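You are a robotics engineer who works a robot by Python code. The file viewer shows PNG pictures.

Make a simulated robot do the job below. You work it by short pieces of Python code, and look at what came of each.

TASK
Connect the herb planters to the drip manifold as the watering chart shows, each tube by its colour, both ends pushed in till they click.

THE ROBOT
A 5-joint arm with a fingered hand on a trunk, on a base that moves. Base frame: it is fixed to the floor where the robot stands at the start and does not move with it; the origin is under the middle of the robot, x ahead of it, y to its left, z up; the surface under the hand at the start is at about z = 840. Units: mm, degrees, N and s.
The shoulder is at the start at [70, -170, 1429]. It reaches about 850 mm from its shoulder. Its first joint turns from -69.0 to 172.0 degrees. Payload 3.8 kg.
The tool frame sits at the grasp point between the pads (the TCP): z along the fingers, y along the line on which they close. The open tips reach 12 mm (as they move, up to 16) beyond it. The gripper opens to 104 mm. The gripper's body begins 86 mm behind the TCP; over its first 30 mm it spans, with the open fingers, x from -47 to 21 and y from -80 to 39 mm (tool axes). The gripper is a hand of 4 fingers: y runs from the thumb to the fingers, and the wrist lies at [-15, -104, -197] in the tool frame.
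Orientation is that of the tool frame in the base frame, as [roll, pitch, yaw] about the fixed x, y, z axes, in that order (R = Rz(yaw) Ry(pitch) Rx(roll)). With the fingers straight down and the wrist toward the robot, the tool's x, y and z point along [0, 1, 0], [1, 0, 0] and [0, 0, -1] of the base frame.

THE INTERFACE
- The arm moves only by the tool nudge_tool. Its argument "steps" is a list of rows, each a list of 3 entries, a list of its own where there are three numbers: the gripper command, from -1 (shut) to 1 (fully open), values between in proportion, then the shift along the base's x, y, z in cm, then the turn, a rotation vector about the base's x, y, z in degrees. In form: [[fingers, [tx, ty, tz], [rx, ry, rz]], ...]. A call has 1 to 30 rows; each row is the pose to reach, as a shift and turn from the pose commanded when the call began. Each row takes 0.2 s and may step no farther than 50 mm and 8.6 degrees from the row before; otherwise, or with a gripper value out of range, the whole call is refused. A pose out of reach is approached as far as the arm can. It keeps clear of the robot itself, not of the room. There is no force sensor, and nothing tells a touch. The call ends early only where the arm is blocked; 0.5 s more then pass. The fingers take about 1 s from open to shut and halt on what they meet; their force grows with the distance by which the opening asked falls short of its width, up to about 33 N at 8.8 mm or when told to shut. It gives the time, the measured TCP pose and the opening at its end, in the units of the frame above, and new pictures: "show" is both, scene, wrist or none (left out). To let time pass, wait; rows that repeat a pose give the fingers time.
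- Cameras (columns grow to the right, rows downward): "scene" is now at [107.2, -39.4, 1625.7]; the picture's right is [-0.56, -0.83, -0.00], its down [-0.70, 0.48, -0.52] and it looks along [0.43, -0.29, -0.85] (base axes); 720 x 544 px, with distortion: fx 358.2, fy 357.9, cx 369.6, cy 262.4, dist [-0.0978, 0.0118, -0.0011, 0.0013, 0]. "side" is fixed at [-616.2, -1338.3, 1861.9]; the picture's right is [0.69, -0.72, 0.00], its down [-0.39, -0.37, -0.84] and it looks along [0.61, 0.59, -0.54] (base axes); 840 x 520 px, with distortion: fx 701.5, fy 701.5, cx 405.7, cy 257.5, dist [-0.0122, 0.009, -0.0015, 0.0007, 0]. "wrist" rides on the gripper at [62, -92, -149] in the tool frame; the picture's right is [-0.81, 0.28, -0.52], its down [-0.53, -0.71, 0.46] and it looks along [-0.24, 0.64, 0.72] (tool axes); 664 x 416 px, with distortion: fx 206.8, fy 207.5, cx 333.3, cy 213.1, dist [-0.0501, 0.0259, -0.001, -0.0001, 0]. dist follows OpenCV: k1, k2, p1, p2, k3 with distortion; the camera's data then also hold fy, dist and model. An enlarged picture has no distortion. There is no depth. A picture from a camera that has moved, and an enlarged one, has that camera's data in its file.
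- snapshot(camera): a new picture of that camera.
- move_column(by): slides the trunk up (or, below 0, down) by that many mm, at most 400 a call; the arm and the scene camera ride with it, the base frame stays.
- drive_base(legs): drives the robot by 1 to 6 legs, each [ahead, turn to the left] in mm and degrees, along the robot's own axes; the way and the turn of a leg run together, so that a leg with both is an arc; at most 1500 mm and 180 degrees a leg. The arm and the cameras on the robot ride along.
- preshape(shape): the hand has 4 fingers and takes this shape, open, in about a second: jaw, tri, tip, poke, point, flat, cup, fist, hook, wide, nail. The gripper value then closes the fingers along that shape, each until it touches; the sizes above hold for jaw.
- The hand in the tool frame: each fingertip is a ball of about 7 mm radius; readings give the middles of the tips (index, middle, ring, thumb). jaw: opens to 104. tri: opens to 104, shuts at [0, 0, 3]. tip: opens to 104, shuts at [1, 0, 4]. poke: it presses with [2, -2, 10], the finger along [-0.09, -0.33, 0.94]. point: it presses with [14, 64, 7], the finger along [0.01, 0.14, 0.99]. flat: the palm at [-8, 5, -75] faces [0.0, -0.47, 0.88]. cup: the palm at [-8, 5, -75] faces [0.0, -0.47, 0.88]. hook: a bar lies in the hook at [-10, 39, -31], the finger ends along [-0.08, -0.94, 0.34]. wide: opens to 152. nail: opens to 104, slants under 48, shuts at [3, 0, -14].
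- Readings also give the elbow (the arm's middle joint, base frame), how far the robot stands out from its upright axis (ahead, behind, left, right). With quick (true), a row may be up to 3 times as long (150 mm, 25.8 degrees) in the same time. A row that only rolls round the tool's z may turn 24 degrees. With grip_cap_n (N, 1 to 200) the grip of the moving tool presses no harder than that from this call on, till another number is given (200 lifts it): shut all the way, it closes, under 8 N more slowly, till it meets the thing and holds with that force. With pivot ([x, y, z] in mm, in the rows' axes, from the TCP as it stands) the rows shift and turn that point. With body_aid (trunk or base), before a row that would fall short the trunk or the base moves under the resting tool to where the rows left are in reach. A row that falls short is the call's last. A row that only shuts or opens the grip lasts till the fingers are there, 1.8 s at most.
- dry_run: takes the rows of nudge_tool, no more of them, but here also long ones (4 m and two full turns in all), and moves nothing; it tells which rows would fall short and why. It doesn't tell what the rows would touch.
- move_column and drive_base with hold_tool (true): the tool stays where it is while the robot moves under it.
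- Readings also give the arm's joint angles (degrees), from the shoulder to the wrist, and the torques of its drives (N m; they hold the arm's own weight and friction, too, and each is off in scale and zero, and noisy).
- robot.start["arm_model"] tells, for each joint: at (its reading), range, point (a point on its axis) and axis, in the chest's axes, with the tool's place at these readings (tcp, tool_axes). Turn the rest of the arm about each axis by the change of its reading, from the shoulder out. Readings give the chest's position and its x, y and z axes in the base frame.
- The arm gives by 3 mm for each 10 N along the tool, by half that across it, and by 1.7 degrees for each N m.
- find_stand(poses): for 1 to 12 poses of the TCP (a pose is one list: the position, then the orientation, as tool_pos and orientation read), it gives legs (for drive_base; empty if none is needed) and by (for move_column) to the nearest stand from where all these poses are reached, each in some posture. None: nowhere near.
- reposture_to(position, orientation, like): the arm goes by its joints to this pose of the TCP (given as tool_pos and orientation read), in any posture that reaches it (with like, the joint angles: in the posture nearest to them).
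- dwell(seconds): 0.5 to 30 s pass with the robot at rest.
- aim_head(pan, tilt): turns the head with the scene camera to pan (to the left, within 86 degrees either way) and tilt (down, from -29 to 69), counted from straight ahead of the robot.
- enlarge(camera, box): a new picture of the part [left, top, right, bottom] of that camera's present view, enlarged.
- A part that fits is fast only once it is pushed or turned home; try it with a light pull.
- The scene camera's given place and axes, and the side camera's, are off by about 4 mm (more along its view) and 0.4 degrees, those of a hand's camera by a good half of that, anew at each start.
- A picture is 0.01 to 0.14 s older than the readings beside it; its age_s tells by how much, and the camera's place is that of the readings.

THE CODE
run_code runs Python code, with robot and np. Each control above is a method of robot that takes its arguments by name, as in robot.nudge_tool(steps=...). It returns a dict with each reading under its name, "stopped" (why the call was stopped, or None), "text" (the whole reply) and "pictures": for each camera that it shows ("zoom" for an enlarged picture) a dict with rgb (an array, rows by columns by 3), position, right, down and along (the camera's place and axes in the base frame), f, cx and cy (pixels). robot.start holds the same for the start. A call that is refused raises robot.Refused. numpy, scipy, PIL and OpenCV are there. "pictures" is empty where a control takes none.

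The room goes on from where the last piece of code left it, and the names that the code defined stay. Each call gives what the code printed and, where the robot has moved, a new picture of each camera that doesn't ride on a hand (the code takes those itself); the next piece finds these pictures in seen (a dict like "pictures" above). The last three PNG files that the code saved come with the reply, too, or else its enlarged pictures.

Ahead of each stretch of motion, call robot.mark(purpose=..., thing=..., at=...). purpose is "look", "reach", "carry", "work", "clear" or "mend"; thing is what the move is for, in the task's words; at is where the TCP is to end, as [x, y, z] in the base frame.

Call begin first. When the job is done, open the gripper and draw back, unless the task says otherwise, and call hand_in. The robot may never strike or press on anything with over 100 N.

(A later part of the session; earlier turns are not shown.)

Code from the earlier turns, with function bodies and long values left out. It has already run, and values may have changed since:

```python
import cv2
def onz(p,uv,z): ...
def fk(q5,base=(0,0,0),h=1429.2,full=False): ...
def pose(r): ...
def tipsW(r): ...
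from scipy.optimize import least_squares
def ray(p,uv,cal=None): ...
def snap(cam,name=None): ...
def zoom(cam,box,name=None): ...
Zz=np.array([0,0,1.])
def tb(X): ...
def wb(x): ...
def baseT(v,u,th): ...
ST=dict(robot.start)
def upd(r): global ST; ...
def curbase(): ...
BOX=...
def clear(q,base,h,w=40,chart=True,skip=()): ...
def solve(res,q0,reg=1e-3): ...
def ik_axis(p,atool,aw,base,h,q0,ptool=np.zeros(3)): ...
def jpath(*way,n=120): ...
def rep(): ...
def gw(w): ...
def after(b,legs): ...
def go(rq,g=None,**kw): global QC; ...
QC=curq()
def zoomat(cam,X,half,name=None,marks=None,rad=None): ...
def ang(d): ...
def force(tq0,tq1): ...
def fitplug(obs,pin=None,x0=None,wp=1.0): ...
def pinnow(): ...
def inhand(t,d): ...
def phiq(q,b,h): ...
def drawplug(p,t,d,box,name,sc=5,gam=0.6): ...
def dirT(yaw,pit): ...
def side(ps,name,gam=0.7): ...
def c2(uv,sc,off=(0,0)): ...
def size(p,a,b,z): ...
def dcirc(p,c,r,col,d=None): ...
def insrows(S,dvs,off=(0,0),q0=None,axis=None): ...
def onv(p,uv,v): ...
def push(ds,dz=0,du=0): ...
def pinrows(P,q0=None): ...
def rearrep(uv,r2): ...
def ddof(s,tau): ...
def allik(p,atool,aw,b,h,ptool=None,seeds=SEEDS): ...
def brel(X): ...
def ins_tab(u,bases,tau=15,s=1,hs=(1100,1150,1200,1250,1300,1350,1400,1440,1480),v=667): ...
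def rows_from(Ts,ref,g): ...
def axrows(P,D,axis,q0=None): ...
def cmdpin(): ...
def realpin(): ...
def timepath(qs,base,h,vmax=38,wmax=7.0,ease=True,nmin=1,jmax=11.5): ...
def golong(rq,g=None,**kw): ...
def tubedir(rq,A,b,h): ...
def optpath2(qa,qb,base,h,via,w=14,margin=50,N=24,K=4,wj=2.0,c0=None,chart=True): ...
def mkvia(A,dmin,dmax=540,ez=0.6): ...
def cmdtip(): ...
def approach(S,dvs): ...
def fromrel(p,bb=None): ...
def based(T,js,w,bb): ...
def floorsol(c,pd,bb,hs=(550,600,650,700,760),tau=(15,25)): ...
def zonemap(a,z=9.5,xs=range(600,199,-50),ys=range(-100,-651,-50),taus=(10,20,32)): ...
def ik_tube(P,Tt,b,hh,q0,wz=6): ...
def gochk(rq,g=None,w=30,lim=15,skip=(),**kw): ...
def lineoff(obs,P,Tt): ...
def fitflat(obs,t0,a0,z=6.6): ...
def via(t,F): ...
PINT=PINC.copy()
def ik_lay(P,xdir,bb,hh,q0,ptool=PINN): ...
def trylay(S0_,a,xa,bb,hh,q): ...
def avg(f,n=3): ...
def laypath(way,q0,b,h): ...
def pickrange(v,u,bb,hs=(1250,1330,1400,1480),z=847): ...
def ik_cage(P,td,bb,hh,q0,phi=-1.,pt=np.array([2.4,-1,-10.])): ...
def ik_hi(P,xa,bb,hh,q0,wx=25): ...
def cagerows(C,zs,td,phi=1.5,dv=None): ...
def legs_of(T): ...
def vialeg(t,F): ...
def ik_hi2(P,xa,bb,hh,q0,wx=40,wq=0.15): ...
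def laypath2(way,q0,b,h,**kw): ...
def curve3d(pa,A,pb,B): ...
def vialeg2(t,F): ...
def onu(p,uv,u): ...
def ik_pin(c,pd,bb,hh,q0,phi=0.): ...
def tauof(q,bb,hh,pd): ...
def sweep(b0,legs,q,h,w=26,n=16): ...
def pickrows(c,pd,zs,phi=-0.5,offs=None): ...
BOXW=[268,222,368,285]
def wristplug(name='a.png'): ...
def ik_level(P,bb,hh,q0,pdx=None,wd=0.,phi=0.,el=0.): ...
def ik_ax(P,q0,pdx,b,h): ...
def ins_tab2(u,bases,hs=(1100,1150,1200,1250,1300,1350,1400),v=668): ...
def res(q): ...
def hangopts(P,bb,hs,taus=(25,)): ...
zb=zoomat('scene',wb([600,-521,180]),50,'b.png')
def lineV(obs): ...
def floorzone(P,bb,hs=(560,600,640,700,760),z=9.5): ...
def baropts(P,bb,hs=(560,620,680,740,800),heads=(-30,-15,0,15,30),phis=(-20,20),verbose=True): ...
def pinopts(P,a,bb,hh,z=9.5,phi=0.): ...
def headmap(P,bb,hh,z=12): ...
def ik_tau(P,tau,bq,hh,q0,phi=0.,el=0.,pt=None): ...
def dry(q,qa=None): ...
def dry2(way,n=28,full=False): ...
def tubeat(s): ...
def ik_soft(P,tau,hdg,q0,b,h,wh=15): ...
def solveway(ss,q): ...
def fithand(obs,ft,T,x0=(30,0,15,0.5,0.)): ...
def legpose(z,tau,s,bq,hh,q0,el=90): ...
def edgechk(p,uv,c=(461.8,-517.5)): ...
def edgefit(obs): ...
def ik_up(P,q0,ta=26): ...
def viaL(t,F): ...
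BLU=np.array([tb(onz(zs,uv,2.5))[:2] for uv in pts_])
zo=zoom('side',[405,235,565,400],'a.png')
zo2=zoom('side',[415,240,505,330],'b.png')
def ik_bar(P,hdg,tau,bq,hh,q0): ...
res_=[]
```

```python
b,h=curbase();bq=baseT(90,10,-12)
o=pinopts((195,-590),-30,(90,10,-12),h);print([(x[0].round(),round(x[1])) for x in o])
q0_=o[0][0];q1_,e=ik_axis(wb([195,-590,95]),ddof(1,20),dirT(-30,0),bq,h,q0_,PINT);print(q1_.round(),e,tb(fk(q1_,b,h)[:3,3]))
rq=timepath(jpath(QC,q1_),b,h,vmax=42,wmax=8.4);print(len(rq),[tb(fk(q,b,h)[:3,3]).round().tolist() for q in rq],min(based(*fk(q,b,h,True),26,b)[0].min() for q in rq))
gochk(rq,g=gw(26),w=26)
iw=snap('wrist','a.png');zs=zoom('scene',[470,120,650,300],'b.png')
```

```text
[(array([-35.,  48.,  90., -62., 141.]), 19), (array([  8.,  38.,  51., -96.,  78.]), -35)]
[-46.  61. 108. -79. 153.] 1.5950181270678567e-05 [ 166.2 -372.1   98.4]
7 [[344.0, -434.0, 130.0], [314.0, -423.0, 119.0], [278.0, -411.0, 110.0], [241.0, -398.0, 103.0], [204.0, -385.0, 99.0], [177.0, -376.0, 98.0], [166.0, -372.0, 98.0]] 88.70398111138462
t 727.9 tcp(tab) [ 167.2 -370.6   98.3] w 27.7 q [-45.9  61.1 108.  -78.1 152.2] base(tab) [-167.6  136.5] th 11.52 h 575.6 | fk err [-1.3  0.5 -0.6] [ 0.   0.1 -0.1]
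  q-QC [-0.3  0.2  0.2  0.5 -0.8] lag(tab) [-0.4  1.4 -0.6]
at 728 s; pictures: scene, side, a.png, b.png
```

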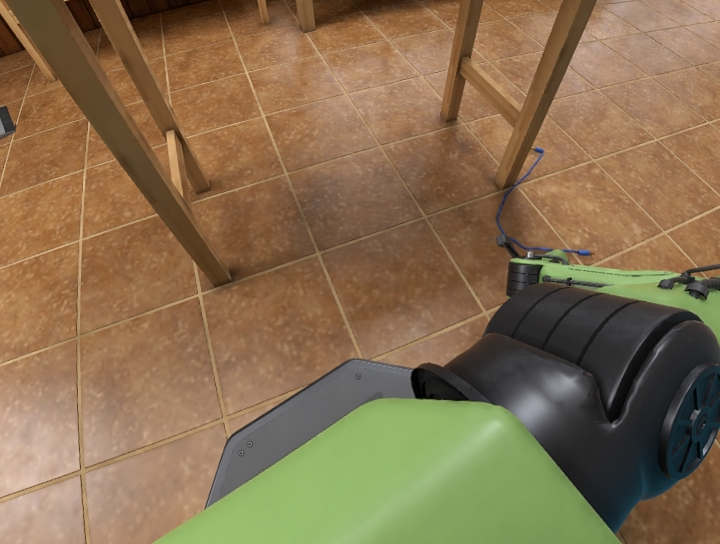

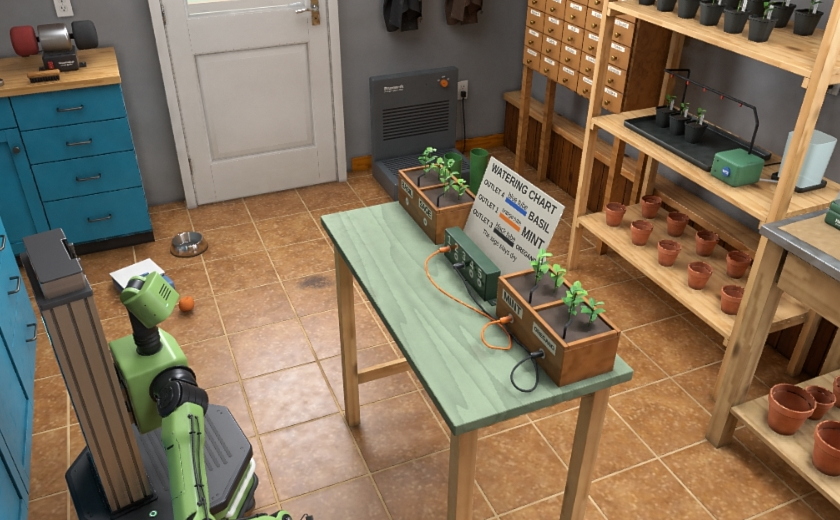

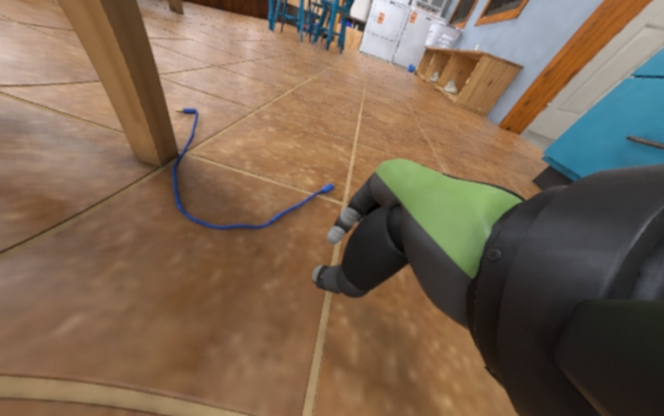

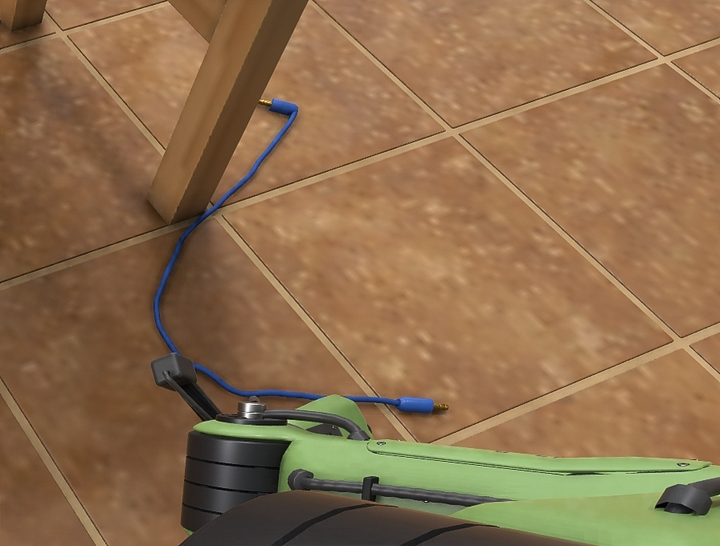

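```python
z1=zoom('scene',[565,240,605,268],'a.png');z2=zoom('wrist',[305,172,350,202],'b.png')
tp=onz(zs,(448,407),6.6);rr=onz(zs,(398,403),6.6);pd=(tp-rr)/np.linalg.norm(tp-rr);print(tb(tp),tb(rr),ang(pd))
cP=tp-pd*31.5;Pn=tb(cP)[:2]
import time;t0=time.time();res_=[]
for th in (-25,-40,-55,-70):
  for v_ in (60,130,200):
    for u_ in (60,0,-60):
        bb=(v_,u_,th);bq=baseT(*bb)
        for hh in (560,640):
            best=None
            for ta in (10,25):
              for sd in ([-20,40,90,-90,165],[20,20,70,-90,160],[30,10,50,-60,150]):
                q,e,hd_,bd=ik_tau(wb([*Pn,9.5]),ta,bq,hh,sd)
                if e<0.5 and q[2]>20 and q[4]<169 and q[1]>0 and bd>15 and abs(q[3])<112:
                    err=abs((hd_+120+180)%360-180)
                    if best is None or err<best[0]:best=(round(err),ta,q.round().astype(int).tolist(),round(bd))
            if best and best[0]<25:res_.append((bb,hh,best))
print(time.time()-t0)
for x in res_:print(x)
```

```text
[ 171.4 -621.1    6.6] [ 192.5 -582.3    6.6] -118.48642756107854
10.383321285247803
((60, 0, -25), 560, (23, 10, [17, 28, 60, -107, 150], 31))
((60, -60, -25), 640, (11, 10, [20, 20, 42, -97, 164], 62))
((200, 0, -40), 560, (3, 10, [18, 26, 59, -110, 155], 30))
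((200, -60, -40), 640, (3, 10, [17, 20, 48, -99, 165], 45))
at 728 s; pictures: a.png, b.png
```

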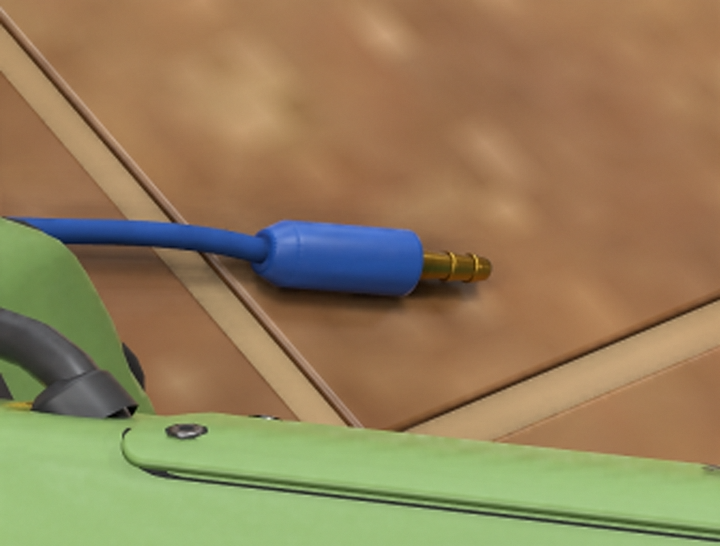

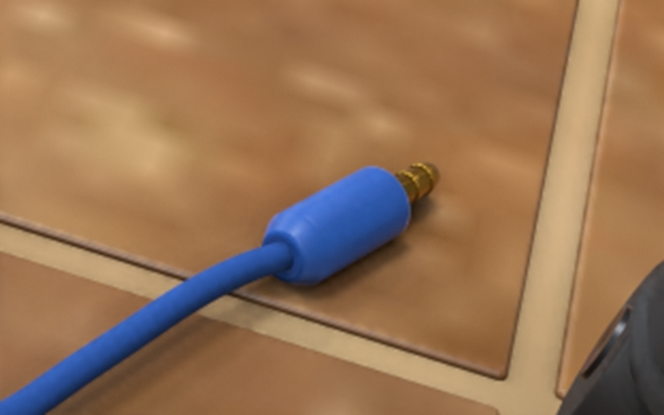

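```python
def floorbest(bq,hh,Pn,hdg,taus=(8,14,20)):
    best=None
    for ta in taus:
        q,e,hd_,bd=ik_tau(wb([*Pn,9.5]),ta,bq,hh,[15,24,58,-102,160])
        if e<0.5 and q[2]>20 and q[4]<169 and q[1]>0 and bd>18 and abs(q[3])<112:
            err=(hd_-hdg+180)%360-180
            if best is None or abs(err)<abs(best[0]):best=(round(err),ta,q.round().astype(int).tolist(),round(bd))
    return best
def barbest(bq,hh):
    best=None
    for v_ in (620,680,730):
        for hdg in (-15,0,15):
            for ta in (10,22,34):
                q,e=ik_bar((v_,-539,240),hdg,ta,bq,hh,[35,25,65,-70,70])
                if e<0.3 and q[2]>20 and q[1]>0:
                    ph=phiq(q,bq,hh);c=clear(q,bq,hh,w=14);sc=min(c['legR'][0],c['legR2'][0],40)-1.5*abs(ph)-0.7*abs(hdg)
                    if best is None or sc>best[0]:best=(round(sc),v_,hdg,ta,q.round().astype(int).tolist(),round(ph),c['legR'])
    return best
t0=time.time()
for th in (-18,-25,-32):
  for v_ in (60,110,160):
    for u_ in (0,-40,-80):
        bq=baseT(v_,u_,th)
        for hh in (560,620):
            fb=floorbest(bq,hh,Pn,-118.5)
            if fb and abs(fb[0])<22: print((v_,u_,th),hh,fb,'| bar',barbest(bq,hh))
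print(time.time()-t0)
```

```text
(60, 0, -18) 620 (11, 20, [19, 28, 38, -92, 169], 71) | bar (-11, 680, 15, 34, [43, 15, 52, -49, 63], -1, (1, 0))
(60, 0, -25) 560 (11, 14, [20, 27, 55, -108, 160], 40) | bar (-24, 680, 15, 34, [52, 7, 49, -58, 59], -5, (-6, 0))
(60, -40, -25) 620 (16, 8, [19, 23, 47, -99, 156], 50) | bar (-36, 680, 15, 34, [49, 5, 46, -54, 62], -10, (-11, 0))
(110, 0, -25) 620 (15, 14, [15, 27, 47, -94, 158], 54) | bar (2, 730, 15, 34, [53, 7, 37, -46, 59], -6, (21, 15))
(160, 0, -25) 620 (17, 20, [4, 30, 59, -94, 163], 26) | bar (20, 730, 15, 34, [38, 9, 62, -54, 59], -1, (32, 15))
(60, 0, -32) 560 (-5, 8, [39, 22, 26, -102, 165], 103) | bar (-36, 680, 15, 34, [63, 0, 28, -51, 57], -10, (-11, 0))
(110, 0, -32) 560 (-2, 14, [24, 25, 49, -109, 166], 50) | bar (-12, 730, 15, 34, [63, 0, 28, -51, 57], -10, (13, 15))
(110, -40, -32) 620 (5, 8, [21, 21, 45, -100, 160], 53) | bar (-53, 620, 15, 34, [31, 2, 78, -65, 56], -6, (-34, 1))
(160, 0, -32) 560 (-1, 20, [15, 27, 61, -110, 169], 22) | bar (5, 730, 15, 34, [47, 2, 60, -63, 55], -6, (24, 15))
(160, 0, -32) 620 (0, 14, [23, 25, 37, -94, 164], 77) | bar (5, 730, 15, 34, [46, 2, 50, -52, 55], -6, (24, 15))
(160, -40, -32) 620 (5, 14, [11, 23, 57, -101, 164], 24) | bar (-29, 680, 15, 34, [33, 2, 75, -64, 56], -7, (-8, 0))
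13.801208972930908
at 728 s; pictures: none, as the robot has not moved
```

```python
from scipy.optimize import minimize
def evalstand(x,verbose=False):
    v_,u_,th,hh,taF,vb,hdg,taB=x;bq=baseT(v_,u_,th)
    q,e,hd_,bd=ik_tau(wb([*Pn,9.5]),taF,bq,hh,[12,27,52,-96,163]);err=(hd_+118.5+180)%360-180
    q2,e2=ik_bar((vb,-539,240),hdg,taB,bq,hh,[38,12,60,-55,60]);ph=phiq(q2,bq,hh);c=clear(q2,bq,hh,w=14)
    r=[e*3,e2*3,err/5,max(0,45-bd)/8,max(0,q[4]-164)/1.5,max(0,-106-q[3])/2,max(0,30-q[2])/3,ph/4,hdg/8,max(0,45-c['legR'][0])/6,max(0,45-c['legR2'][0])/6,max(0,8-q2[1])/2,max(0,30-q2[2])/3,(taF-16)/8,(taB-25)/8,max(0,560-hh)/3]
    if verbose:print(np.round(x),'\n floor',q.round(),'err %.0f base %.0f'%(err,bd),'\n bar',q2.round(),'phi %.0f'%ph,c['legR'],c['legR2'],c['table'])
    return np.array(r)
for x0 in ([160,0,-25,620,20,730,15,34],[200,60,-28,580,16,730,10,28],[130,40,-20,600,20,720,10,28]):
    s=least_squares(evalstand,x0,x_scale=[30,30,5,30,5,30,5,5],diff_step=None,jac='3-point',max_nfev=25,method='trf') if False else least_squares(lambda y:evalstand(np.array(x0)+(y-1)*np.array([30,30,5,30,5,30,5,5])),np.ones(8),diff_step=0.15,max_nfev=25)
    x=np.array(x0)+(s.x-1)*np.array([30,30,5,30,5,30,5,5]);print(round(s.cost,1));evalstand(x,True)
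```

```text
2.9
[169.  24. -27. 631.  18. 728.  14.  34.] 
 floor [ 21.  29.  30. -86. 164.] err 4 base 93 
 bar [ 40.   9.  56. -49.  58.] phi -1 (40, 15) (56, 7) (275, 16)
0.6
[234.  93. -32. 566.  18. 675.   3.  27.] 
 floor [ 27.  36.  29. -88. 155.] err 2 base 103 
 bar [ 38.  16.  75. -73.  60.] phi -2 (42, 0) (112, 7) (306, 16)
2.4
[159.  46. -26. 606.  20. 712.  11.  31.] 
 floor [ 22.  31.  32. -89. 164.] err 4 base 89 
 bar [ 44.  12.  56. -57.  60.] phi -3 (39, 0) (72, 7) (294, 16)
at 728 s; pictures: none, as the robot has not moved
```

```python
def basegap(bq,P):
    a=np.radians(bq[2]);d=wb([P[0],P[1],0])[:2]-np.array(bq[:2]);x=np.cos(a)*d[0]+np.sin(a)*d[1];y=-np.sin(a)*d[0]+np.cos(a)*d[1]
    return max(abs(x)-272,abs(y)-300,(abs(x)+abs(y)-385)/np.sqrt(2))
def ev2(x,verbose=False):
    g=basegap(baseT(*x[:3]),(461,274))
    if verbose:print('leg gap',round(g))
    return np.r_[evalstand(x,verbose),max(0,75-g)/6]
sc=np.array([30,30,5,30,5,30,5,5])
for x0 in ([169,24,-27,600,18,720,12,32],[159,46,-26,590,20,712,11,31]):
    s=least_squares(lambda y:ev2(np.array(x0)+(y-1)*sc),np.ones(8),diff_step=0.15,max_nfev=30)
    x=np.array(x0)+(s.x-1)*sc;print(round(s.cost,1));ev2(x,True)
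XS=x.copy()
```

```text
1.7
leg gap 75
[166.  52. -28. 589.  19. 720.  11.  32.] 
 floor [ 25.  31.  33. -92. 164.] err 1 base 90 
 bar [ 46.  10.  55. -56.  58.] phi -2 (43, 0) (65, 7) (303, 16)
1.7
leg gap 74
[165.  55. -28. 579.  20. 718.  12.  31.] 
 floor [ 24.  32.  37. -95. 164.] err 1 base 81 
 bar [ 47.  10.  55. -58.  57.] phi -2 (43, 0) (67, 7) (311, 16)
at 728 s; pictures: none, as the robot has not moved
```

```python
b,h=curbase();bt=baseT(165,52,-28)
s=least_squares(lambda x:np.array(after(b,[[100,x[0]],[x[1],x[2]]]))-bt,[-22,248,-17.5]);legs=[[100,round(s.x[0],1)],[round(s.x[1]),round(s.x[2],1)]];print(legs)
print(sweep(b,legs,QC,h,w=28))
print(min(basegap(after(b,[legs[0],[legs[1][0]*t,legs[1][1]*t]]),P) for t in np.linspace(0,1,8) for P in [(461,274)]+[tuple(p) for p in BLU]))
upd(robot.drive_base(legs=legs));rep();b,h=curbase()
tp,pd,e=fitflat([(z1,'tip',(490,266)),(z1,'front',(420,265)),(z1,'side',(290,220)),(z1,'side',(410,229)),(z1,'side',(280,288)),(z1,'side',(405,296)),(z2,'tip',(434,172)),(z2,'side',(372,167)),(z2,'side',(278,212)),(z2,'side',(408,231)),(z2,'side',(318,282))],tp,pd);print(tb(tp),ang(pd),e)
cP=tp-pd*32
for ta in (12,16,20):
    for z in (9.5,40):
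        q,e,hd_,bd=ik_tau(cP+Zz*(z-6.6),ta,b,h,[24,32,36,-94,164]);print(ta,z,q.round(),round(e,1),round(hd_),round(bd))
```

```text
[[100, np.float64(-23.3)], [249, np.float64(-16.3)]]
({'table': (390, 16), 'plR': (623, 16), 'plL': (660, 16), 'man': (615, 16), 'plantsR': (702, 16), 'plantsL': (739, 16), 'legR': (249, 4), 'legL': (547, 16), 'barR': (292, 4), 'barL': (601, 4), 'legR2': (583, 4), 'chart': (689, 16)}, (array([165.,  52.]), np.float64(-28.1)))
75.66784762784785
t 731.0 tcp(tab) [ 107.7 -549.4   98. ] w 27.7 q [-45.5  60.8 107.9 -78.5 152. ] base(tab) [167.7  54.3] th -27.39 h 576.5 | fk err [ 0.6 -0.9  0.6] [-0.   0.   0.1]
[ 170.7 -621.     6.6] -117.50366549298576 0.8083643379057196
12 9.5 [ -8.  39.  76. -79. 126.] 3.0 -57 37
12 40 [ 45.  35.   3. -89. 161.] 5.9 -129 168
16 9.5 [ -9.  39.  77. -79. 132.] 0.6 -62 36
16 40 [ 45.  35.   3. -89. 168.] 3.7 -134 167
20 9.5 [  8.  34.  59. -95. 154.] 0.0 -98 29
20 40 [ 45.  35.   3. -89. 171.] 3.2 -136 167
at 731 s; pictures: scene, side
```

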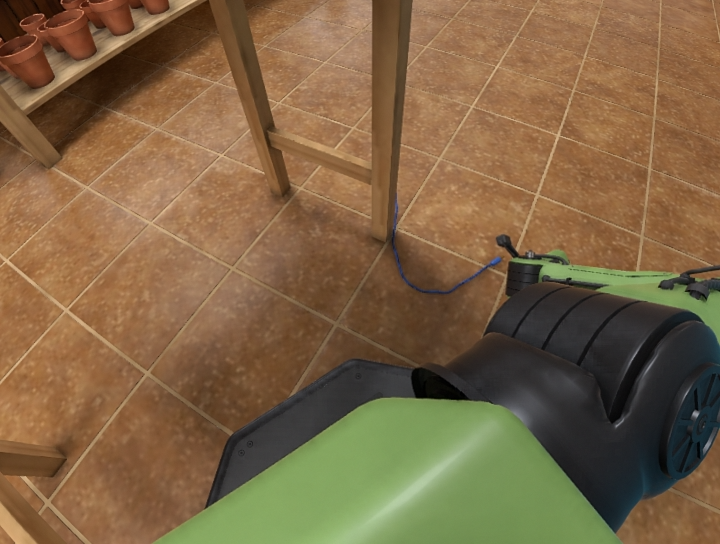

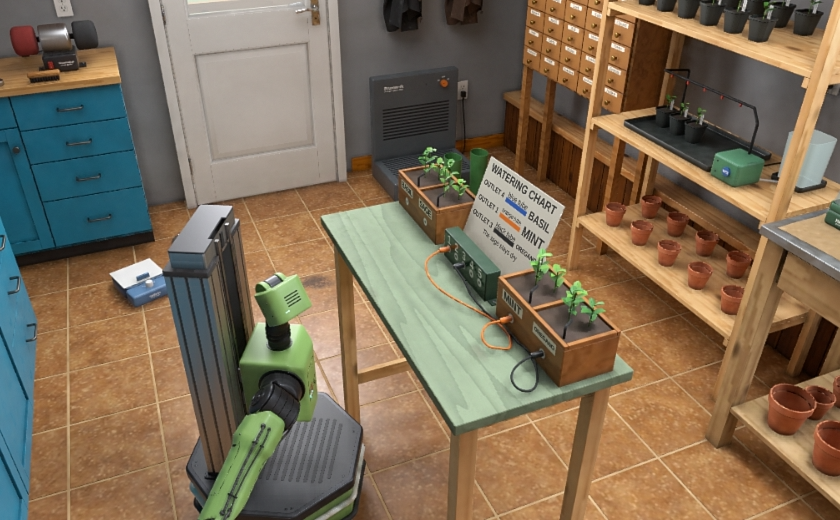

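```python
zb2=zoom('scene',[262,112,392,200],'a.png');zs=zoomat('scene',cP,16,'b.png');zw=zoomat('wrist',cP,35,'c.png')
for a in (-105,-110,-117.5):
  for z in (9.5,20,40):
    q,e=ik_pin(cP+Zz*(z-6.6),dirT(a,0),b,h,[24,32,36,-94,164]);print(a,z,q.round(),round(e,1),'tau %.0f'%tauof(q,b,h,dirT(a,0)),based(*fk(q,b,h,True),26,b)[0].min().round())
```

```text
-105 9.5 [ 11.  33.  54. -96. 159.] 0.0 tau 21 39.0
-105 20 [ 10.  34.  58. -98. 160.] 0.0 tau 22 36.0
-105 40 [   8.   35.   65. -102.  162.] 0.0 tau 25 33.0
-110 9.5 [ 14.  33.  50. -97. 162.] 0.0 tau 22 49.0
-110 20 [ 13.  33.  54. -99. 163.] 0.0 tau 23 45.0
-110 40 [  10.   34.   61. -103.  165.] 0.0 tau 25 40.0
-117.5 9.5 [ 19.  32.  42. -96. 167.] 0.0 tau 23 66.0
-117.5 20 [ 18.  33.  47. -99. 168.] 0.0 tau 24 60.0
-117.5 40 [  15.   34.   54. -104.  170.] 0.0 tau 27 54.0
at 731 s; pictures: a.png, b.png, c.png
```

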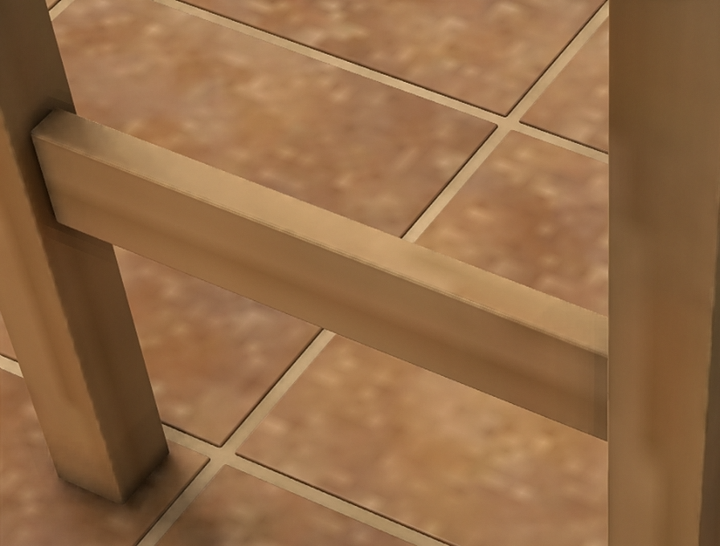

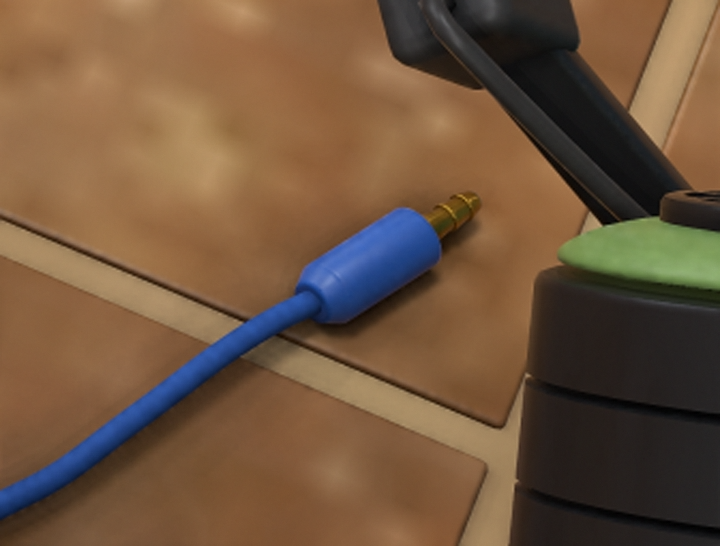

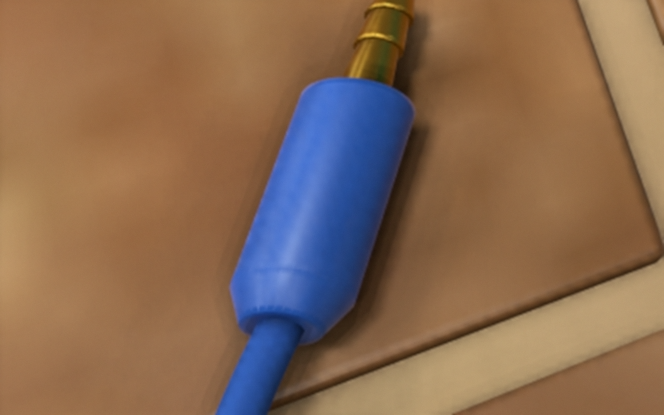

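```python
zw=zoomat('wrist',cP+pd*8,42,'c.png')
print(lineV([(zb2,(32,133)),(zb2,(608,356)),(zb,(283,55)),(zb,(480,355))]),lineV([(zb2,(54,108)),(zb2,(608,317)),(zb,(314,45)),(zb,(500,330))]))
print('bar end corners at v=797',[ (lambda o,d:(o+d*(797-o[0])/d[0]).round(1))(*[tb(x) for x in ray(zb2,uv)]) for uv in [(32,133),(54,108),(57,222)]])
print('rear leg foot',[tb(onz(zb2,uv,0)).round(1).tolist() for uv in [(59,476),(121,504),(168,453)]])
```

```text
(array([-532.5,  225.4]), array([-0.3,  0.3, -0.1,  0.1])) (array([-553.2,  223.3]), array([ 0.2, -0.2, -1. ,  1. ]))
bar end corners at v=797 [array([ 797. , -536.3,  221.7]), array([ 797. , -552.9,  223.3]), array([ 797. , -535.4,  174. ])]
rear leg foot [[836.1, -520.5, 0.0], [795.2, -520.0, 0.0], [794.1, -561.8, 0.0]]
at 731 s; pictures: c.png
```

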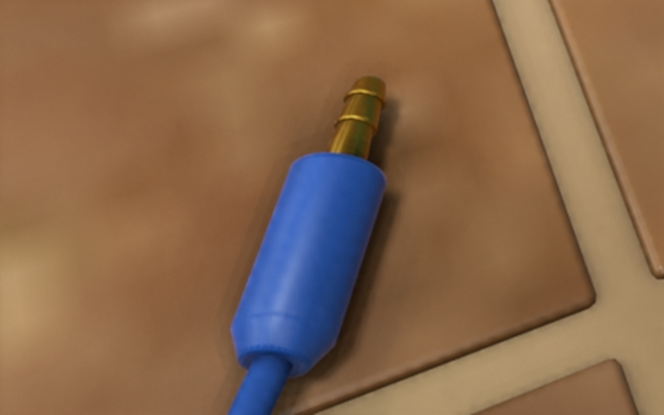

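```python
ow=[(zw,'tip',(371,82)),(zw,'front',(338,176)),(zw,'side',(291,164)),(zw,'side',(385,180)),(zw,'side',(231,328)),(zw,'side',(335,343))]
os_=[(zs,'tip',(474,200)),(zs,'side',(398,209)),(zs,'side',(305,268)),(zs,'side',(440,256)),(zs,'side',(338,324))]
t3,d3,e=fitplug(ow+os_,None,(tp,pd));print(tb(t3),ang(d3),np.degrees(np.arcsin(d3[2])),e)
t2,d2,e=fitflat(ow,tp,pd);print(tb(t2),ang(d2),e)
t4,d4,e=fitflat(os_,tp,pd);print(tb(t4),ang(d4),e)
tp,pd=t2,d2;cP=tp-pd*32.5;hp=dirT(ang(pd)+4,0)
qh,e=ik_pin(cP+Zz*33,hp,b,h,[15,34,54,-104,167]);print(qh.round(1),e)
path=optpath2(QC,qh,b,h,lambda t,F:np.array([3*max(0,40+30*min(1,4*(1-x))-T[2,3]) for x,(T,_) in zip(t,F)]+[2*max(0,40-based(T,js,26,b)[0].min()) for T,js in F]),w=26,K=2)
rq=timepath(path,b,h,vmax=40,wmax=8.4);print(len(rq),[tb(fk(q,b,h)[:3,3]).round().tolist() for q in rq],min(based(*fk(q,b,h,True),26,b)[0].min() for q in rq))
robot.mark(purpose='mend',thing='blue tube: pinch its plug on the floor',at=(cP+Zz*7).round().tolist())
gochk(rq,g=gw(25),w=26)
zw=zoomat('wrist',cP+pd*8,50,'a.png',np.array([tp,cP]));print(tb(tipsW(ST))[[0,3]],tb(pinnow()-cP))
```

```text
[ 172.4 -616.6   11.3] -120.58502456460299 9.04509114791224 0.48002042309267745
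[ 172.9 -618.5    6.6] -118.1120583735578 0.07631875122561578
[ 171.  -621.     6.6] -118.49839497076042 0.34453146305447924
[  12.7   33.6   57.7 -104.2  167.7] 4.650370602986242e-06
10 [[110.0, -556.0, 97.0], [115.0, -563.0, 92.0], [123.0, -572.0, 85.0], [132.0, -583.0, 81.0], [141.0, -594.0, 79.0], [149.0, -602.0, 76.0], [158.0, -605.0, 70.0], [171.0, -600.0, 58.0], [182.0, -592.0, 48.0], [188.0, -587.0, 43.0]] 39.60601662192005
t 734.0 tcp(tab) [ 187.1 -586.9   42.1] w 25.8 q [  12.5   33.7   58.1 -104.3  167. ] base(tab) [167.7  54.3] th -27.39 h 576.5 | fk err [ 0.7 -0.7  0.8] [-0.1  0.  -0. ]
  q-QC [-0.2  0.1  0.4 -0.1 -0.7] lag(tab) [-0.1  0.3  0.2]
[[ 167.7 -580.3   38. ]
 [ 206.4 -596.    39.5]] [-1.1  1.7 32.2]
at 734 s; pictures: scene, side, a.png
```

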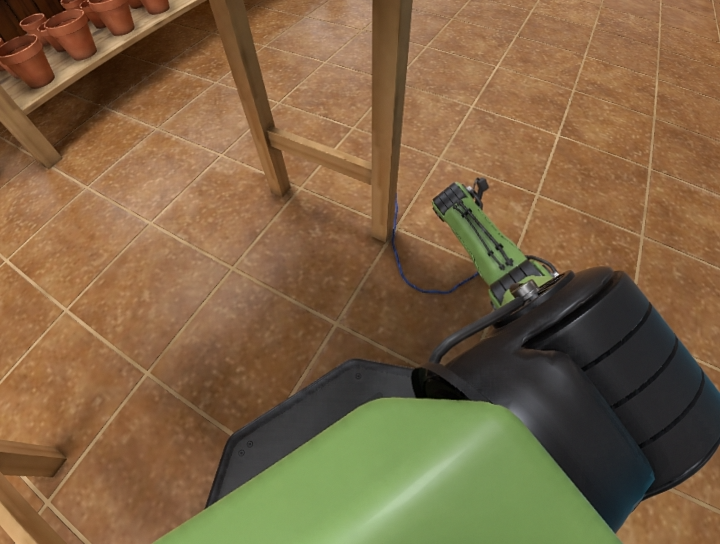

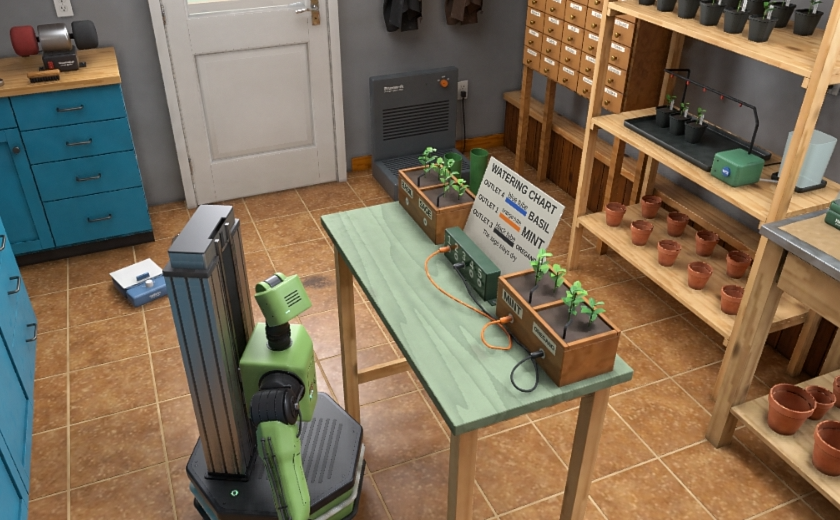

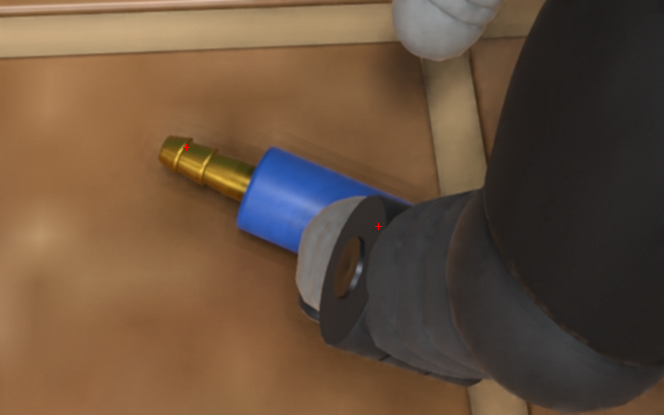

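```python
tp,pd,e=fitflat([(zw,'tip',(164,149)),(zw,'front',(252,187)),(zw,'side',(273,147)),(zw,'side',(410,203)),(zw,'side',(238,228)),(zw,'side',(295,253))],tp,pd);print(tb(tp),ang(pd),e)
b,h=curbase();lag=pose(ST)[:3,3]-fk(QC,b,h)[:3,3]
cP=tp-pd*32.5;hp=dirT(ang(pd)+2,0);cG=cP+(realpin()-pinnow())*[1,1,0];o=(realpin()-cG)*[1,1,0]
rq=pickrows(cG,hp,(32,23,16,13,12.2),phi=-1,offs=[o*.5,o*.1,o*0,o*0,o*0]);print(rq.round(1))
go(rq,g=gw(22));tq0=ST['joint torques'];print(tb(tipsW(ST))[[0,3]].round(1),tq0,'pinch-target',tb(pinnow()-cP).round(1))
zw=zoom('wrist',BOXW,'a.png')
```

```text
[ 172.8 -622.4    6.6] -118.22908324797083 0.18378427616741233
[[  14.4   33.2   54.  -102.2  169.6]
 [  16.2   32.9   49.8  -99.6  168.5]
 [  17.5   32.6   46.7  -97.8  167.7]
 [  18.    32.4   45.5  -97.   167.4]
 [  18.1   32.4   45.1  -96.8  167.3]]
t 735.2 tcp(tab) [ 188.5 -592.6   15.8] w 22.2 q [ 18.3  32.5  44.9 -96.8 166.4] base(tab) [167.7  54.3] th -27.40 h 576.5 | fk err [ 0.2 -1.3  0.5] [-0.2  0.1 -0. ]
  q-QC [ 0.2  0.1 -0.2 -0.  -0.9] lag(tab) [-0.  -0.5  0.5]
[[ 171.3 -585.6   11.9]
 [ 204.7 -602.3   13.4]] [7.94, 11.96, -0.11, 2.46, 0.09, -0.53, 0.02] pinch-target [-0.1 -0.2  6. ]
at 735 s; pictures: scene, side, a.png
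```

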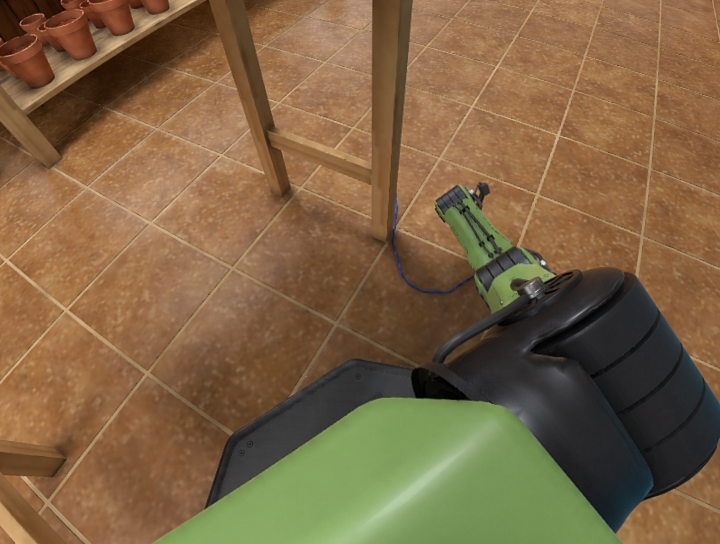

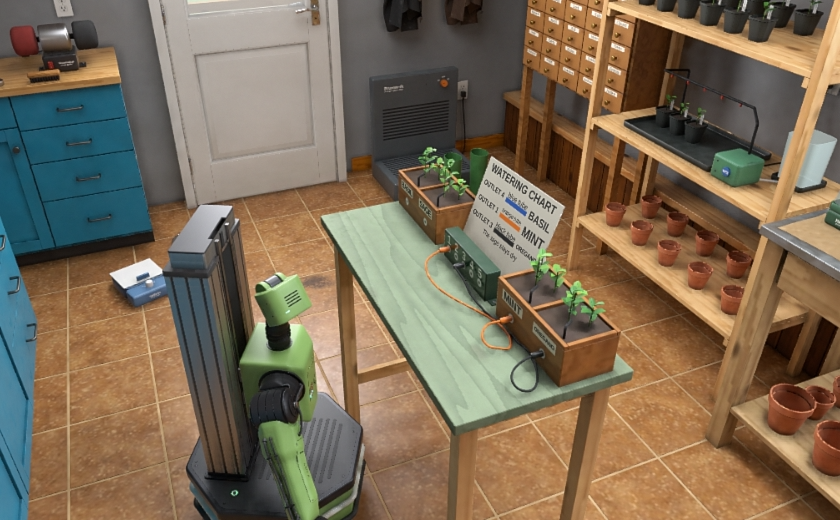

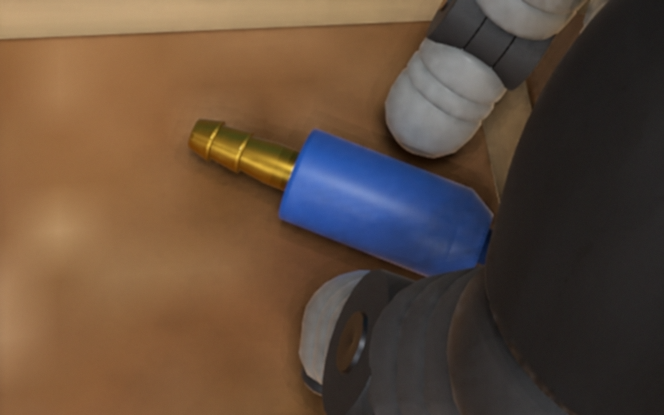

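```python
b,h=curbase();lag=pose(ST)[:3,3]-fk(QC,b,h)[:3,3]
cG=realpin()+(cP-pinnow())*[1,1,0]
rq=pickrows(cG,hp,(10.2,9.0),phi=1.0);print(rq.round(1))
go(rq,g=gw(22));print(tb(tipsW(ST))[[0,3]].round(1),'F',tb(force(tq0,ST['joint torques'])).round(1))
go(np.array([QC]),g=-1,grip_cap_n=3.5);print(tb(tipsW(ST))[[0,3]].round(1),'F',tb(force(tq0,ST['joint torques'])).round(1),ST['fingertips'])
zw=zoom('wrist',BOXW,'a.png')
```

```text
[[ 22.   32.4  38.5 -95.8 163.5]
 [ 22.3  32.4  37.8 -95.4 163.3]]
t 735.9 tcp(tab) [ 189.9 -593.1   12.9] w 22.5 q [ 22.4  32.4  37.8 -95.5 162.6] base(tab) [167.6  54.6] th -27.39 h 576.6 | fk err [0.2 0.  0. ] [-0. -0. -0.]
  q-QC [ 0.1  0.   0.  -0.1 -0.7] lag(tab) [ 0.6 -0.2  0.6]
[[ 172.7 -585.8    9.5]
 [ 206.1 -602.6    9.8]] F [0.4 0.4 3.9]
t 737.8 tcp(tab) [ 190.9 -594.7   13.6] w 3.0 q [ 22.6  32.4  37.9 -95.4 162.6] base(tab) [167.6  54.7] th -27.40 h 576.5 | fk err [ 1.6 -0.3  0.2] [-0.  0.  0.]
  q-QC [ 0.3  0.   0.1 -0.  -0.7] lag(tab) [ 3.1 -1.7  1.6]
[[ 179.4 -591.    10.3]
 [ 199.7 -600.7    9.7]] F [ 2.7 -1.4  3.1] [[0.4, 11.9, 3.8], [-8.4, -3.1, -50.8], [-24.8, -7.2, -58.5], [0.2, -10.6, 4.1]]
at 738 s; pictures: scene, side, a.png
```

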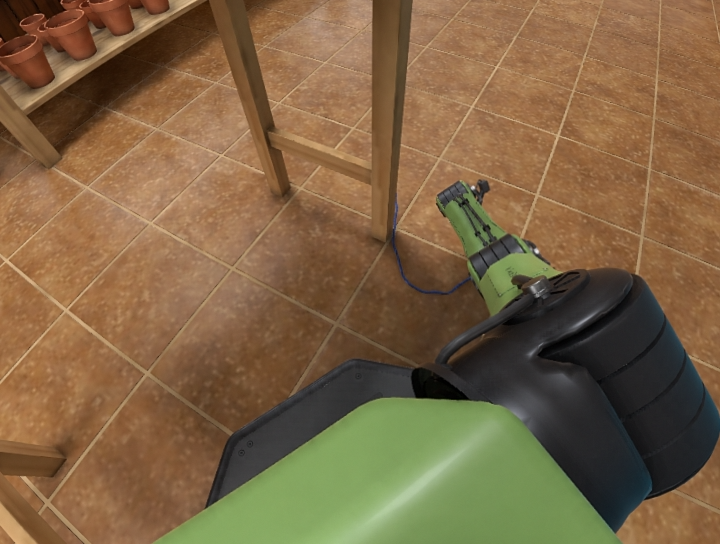

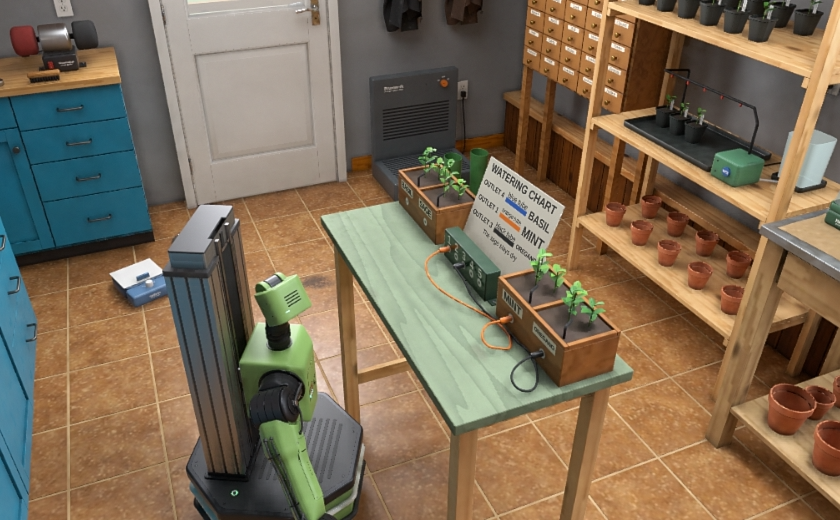

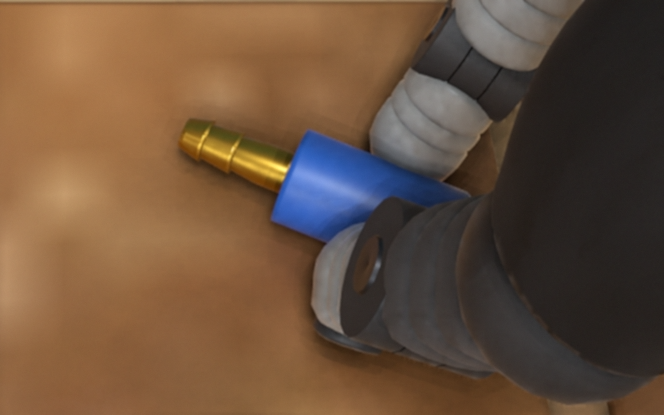

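```python
obs1=[(zw,'tip',(183,136)),(zw,'front',(290,176)),(zw,'side',(309,129)),(zw,'side',(455,186)),(zw,'side',(273,220)),(zw,'side',(325,242))]
t2,d2,e=fitflat(obs1,tp,pd);print(tb(t2),ang(d2),e);TT,DD=inhand(t2,d2)
T=pose(ST);pn=pinnow();ax=t2-d2*((t2-pn)@d2);AXP=(ax-T[:3,3])@T[:3,:3];print(AXP.round(1))
b,h=curbase()
for P in [(400,-430),(480,-420),(540,-420),(600,-430),(640,-440)]:
    o=[]
    for a in (-45,-30,-15,0,15,30):
        q,e=ik_pin(wb([*P,9.5]),dirT(a,0),b,h,[25,20,55,-60,80]);ta=tauof(q,b,h,dirT(a,0));c=clear(q,b,h,w=14)
        if e<0.5 and q[2]>15:o.append('%d: %s tau%d leg%d bar%d base%d'%(a,q.round().astype(int),ta,c['legR'][0],c['barR'][0],based(*fk(q,b,h,True),14,b)[0].min()))
    print(P);print('\n'.join('   '+x for x in o))
for v_,hdg,ta in [(715,12,31),(715,12,24),(690,12,24),(715,5,28),(690,18,24)]:
    q,e=ik_bar((v_,-540,238),hdg,ta,b,h,[46,10,55,-56,58]);c=clear(q,b,h,w=14);print(v_,hdg,ta,q.round(),round(e,1),round(phiq(q,b,h),1),c['legR'],c['legR2'])
```

```text
[ 177.2 -625.     6.6] -115.82557173884351 0.11838799932862767
tip in tool [29.  -0.9 17.8] tau 19.7 yaw 0.1 grip behind tip 31.7 axis off pinch [-1.1 -1.6  3.2]
[-0.8 -1.   7.1]
(400, -430)
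   15: [-15  24  95 -42  69] tau21 leg68 bar152 base-49
   30: [-10  21  95 -53  44] tau4 leg58 bar127 base-56
(480, -420)
   15: [ -6  16  87 -37  66] tau29 leg41 bar114 base-62
   30: [  0  14  87 -51  41] tau10 leg35 bar92 base-62
(540, -420)
   15: [  2  12  77 -33  64] tau33 leg37 bar98 base-62
   30: [  8  11  77 -48  39] tau14 leg37 bar83 base-62
(600, -430)
   15: [ 12   9  64 -27  62] tau36 leg35 bar92 base-56
   30: [ 18   8  63 -42  38] tau16 leg55 bar77 base-34
(640, -440)
   15: [ 21   7  51 -21  62] tau38 leg54 bar88 base-26
   30: [ 27   7  49 -36  38] tau18 leg70 bar71 base0
715 12 31 [ 45.  12.  59. -59.  57.] 0.0 -0.4 (41, 0) (69, 7)
715 12 24 [ 53.  11.  48. -65.  53.] 0.0 -7.2 (39, 15) (69, 7)
690 12 24 [ 46.  13.  61. -69.  53.] 0.0 -4.2 (35, 0) (94, 7)
715 5 28 [ 52.  11.  50. -66.  63.] 0.0 -10.8 (39, 15) (71, 7)
690 18 24 [ 42.  13.  66. -63.  48.] 0.0 3.5 (31, 0) (93, 7)
at 738 s; pictures: none, as the robot has not moved
```

```python
for P in [(280,-560),(300,-510),(340,-540),(350,-490),(380,-520),(330,-590)]:
    o=[]
    for a in (-75,-60,-45,-30,-15,0,10):
        for q,ta,bd,x in pinopts(P,a,(167.6,54.6,-27.4),h):
            c=clear(q,b,h,w=14)
            if q[2]>15 and 0<ta<45 and x>0 and bd>0:o.append('%d: %s tau%d leg%d base%d'%(a,q.round().astype(int),ta,c['legR'][0],bd))
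    print(P);print('\n'.join('   '+x for x in o))
```

```text
(280, -560)
   0: [-23  42  78 -17 104] tau32 leg173 base64
(300, -510)
   10: [-15  34  92 -57  69] tau2 leg134 base12
(340, -540)
   0: [-16  36  80 -25  97] tau33 leg112 base22
   0: [ -8  33  85 -52  78] tau12 leg87 base0
(350, -490)

(380, -520)

(330, -590)
   0: [  2  33  73 -58  67] tau1 leg47 base5
at 738 s; pictures: none, as the robot has not moved
```

```python
b,h=curbase();lag=pose(ST)[:3,3]-fk(QC,b,h)[:3,3];lag=lag*0+np.array([0,0,0.5])
TAU=20;PR=np.array([290.,-558.])
def ik_rest(P,z,q0,ta=TAU): return ik_tau(wb([*P,z])-lag,ta,b,h,q0,phi=0.5,pt=AXP)
qr,e,hd_,bd=ik_rest(PR,6.9,[-20,40,82,-35,92]);print(qr.round(),e,hd_,bd)
qr1=ik_rest(PR,10,qr)[0];qr2=ik_rest(PR,19,qr)[0]
p0=tb(fk(QC,b,h)[:3,3]+fk(QC,b,h)[:3,:3]@AXP)
def ik_hd(P,hdg,q0):
    def res(q):
        T=fk(q,b,h);return np.r_[T[:3,3]+T[:3,:3]@AXP-P,100*T[2,1],150*T[:3,1]@dirT(hdg,0)]
    return solve(res,np.array(q0,float))[0]
ql1=ik_hd(wb(p0+[0,0,7]),-116,QC);ql2=ik_hd(wb(p0+[3,1,19]),-110,QC)
def viaH(t,F):
    r=[]
    for T,js in F:
        p=T[:3,3]+T[:3,:3]@AXP;tipz=(T[:3,3]+T[:3,:3]@TT)[2]
        r+=[3*max(0,25-p[2]),3*max(0,22-tipz),0.3*max(0,p[2]-35),3*max(0,28-based(T,js,12,b)[0].min()),100*T[2,1]]
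    return np.array(r)
path=optpath2(ql2,qr2,b,h,viaH,w=12,margin=40,K=3)
rq1=np.vstack([ql1,ql2,timepath(path,b,h,vmax=40,wmax=8.4,ease=False,jmax=14),qr1,qr])
for q in rq1:
    T,js=fk(q,b,h,True);d_=T[:3,:3]@DD;print(q.round(),tb(T[:3,3]+T[:3,:3]@AXP).round(),'hd %.0f el %.0f phi %.0f'%(ang(d_),np.degrees(np.arcsin(d_[2])),phiq(q,b,h)),based(T,js,12,b)[0].min().round(),based(T,js,12,b)[1].min().round())
Ts=[fk(x,b,h) for x in np.vstack([QC,rq1])];print(len(rq1),robot.dry_run(steps=rows_from(Ts[1:],Ts[0],[-1]*len(rq1)))['text'])
```

```text
[-17.  39.  85. -42.  96.] 2.0446812173469906e-05 -6.171769781368011 42.22929799123757
[ 19.  33.  45. -98. 166.] [ 189. -595.   12.] hd -116 el 3 phi 0 64.0 9.0
[  13.   33.   55. -101.  163.] [ 192. -594.   24.] hd -110 el 3 phi 0 48.0 21.0
[ 11.  34.  59. -99. 156.] [ 197. -600.   28.] hd -102 el 1 phi -0 43.0 25.0
[  9.  35.  63. -97. 150.] [ 202. -604.   30.] hd -95 el -0 phi -0 38.0 27.0
[  6.  36.  67. -95. 144.] [ 208. -606.   32.] hd -87 el -2 phi -0 33.0 29.0
[  4.  37.  70. -92. 139.] [ 213. -607.   32.] hd -79 el -3 phi -0 28.0 29.0
[  1.  37.  74. -89. 134.] [ 219. -606.   32.] hd -71 el -3 phi -1 29.0 29.0
[ -2.  38.  77. -85. 129.] [ 226. -604.   32.] hd -63 el -4 phi -1 32.0 29.0
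[ -5.  39.  80. -81. 125.] [ 234. -601.   33.] hd -55 el -4 phi -1 36.0 30.0
[ -8.  40.  83. -77. 121.] [ 242. -597.   35.] hd -47 el -3 phi -1 41.0 32.0
[-10.  40.  86. -72. 117.] [ 252. -592.   36.] hd -40 el -3 phi -1 46.0 33.0
[-13.  41.  88. -66. 113.] [ 262. -586.   36.] hd -32 el -2 phi -1 49.0 33.0
[-15.  41.  88. -60. 108.] [ 273. -578.   32.] hd -24 el -1 phi -0 51.0 30.0
[-16.  41.  88. -53. 104.] [ 282. -569.   26.] hd -16 el -1 phi -0 50.0 23.0
[-18.  40.  88. -46.  99.] [ 290. -558.   18.] hd -8 el 0 phi 1 48.0 16.0
[-17.  40.  85. -43.  97.] [ 290. -558.    9.] hd -7 el 0 phi 1 44.0 7.0
[-17.  39.  85. -42.  96.] [ 290. -558.    6.] hd -6 el 0 phi 1 42.0 3.0
17 every row is in reach
fingertips at the last pose, as now bent (base frame): [[38.0, -638.0, 9.0], [21.0, -611.0, 58.0], [7.0, -599.0, 60.0], [48.0, -618.0, 9.0]]
at 738 s; pictures: scene, side
```

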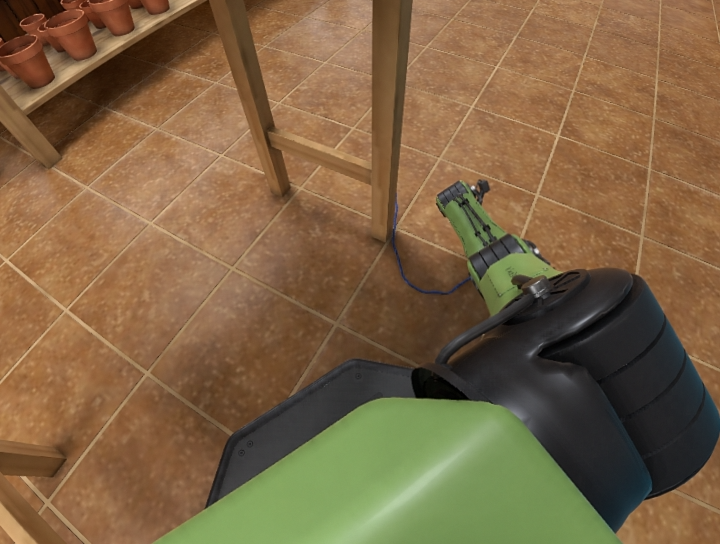

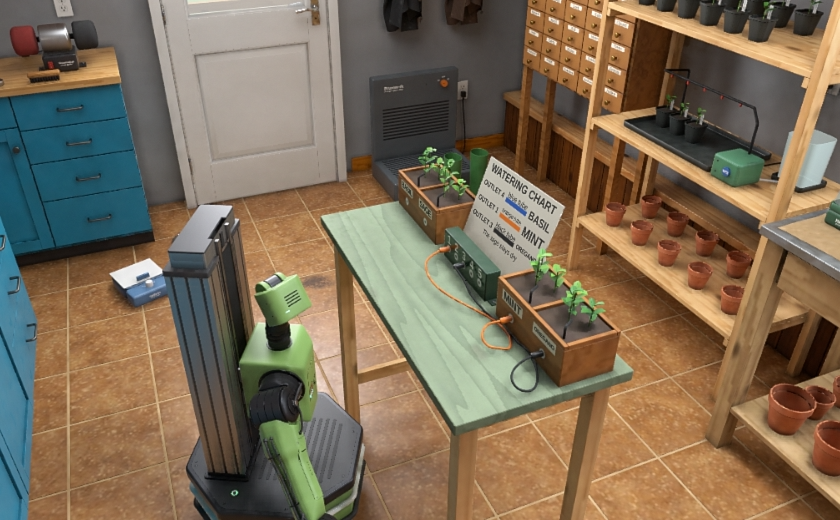

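```python
robot.mark(purpose='mend',thing='blue plug: take it to the table crossbar to seat it deeper in the pinch',at=wb([712,-540,243]).round().tolist())
go(rq1,g=-1);tq1=ST['joint torques'];print(tb(tipsW(ST))[[0,3]].round(1),ST['fingertips'],tq1)
zw=zoom('wrist',BOXW,'a.png');iw=snap('wrist','b.png');zb3=zoomat('wrist',wb([660,-535,215]),70,'c.png')
```

```text
t 741.6 tcp(tab) [ 287.8 -558.7   14.2] w 2.8 q [-17.2  39.3  85.  -42.8  95.2] base(tab) [167.6  54.4] th -27.40 h 576.6 | fk err [0.7 0.4 0.3] [-0.1 -0.1 -0. ]
  q-QC [-0.1  0.   0.5 -0.6 -0.8] lag(tab) [0. 1. 1.]
[[ 289.  -571.6   10.3]
 [ 290.1 -548.3   10.2]] [[1.0, 12.7, 4.6], [-8.3, -3.0, -52.9], [-25.6, -6.5, -60.4], [-0.1, -10.6, 4.1]] [2.54, 11.71, 0.06, 2.19, 0.09, 0.38, 0.02]
at 742 s; pictures: scene, side, a.png, b.png, c.png
```

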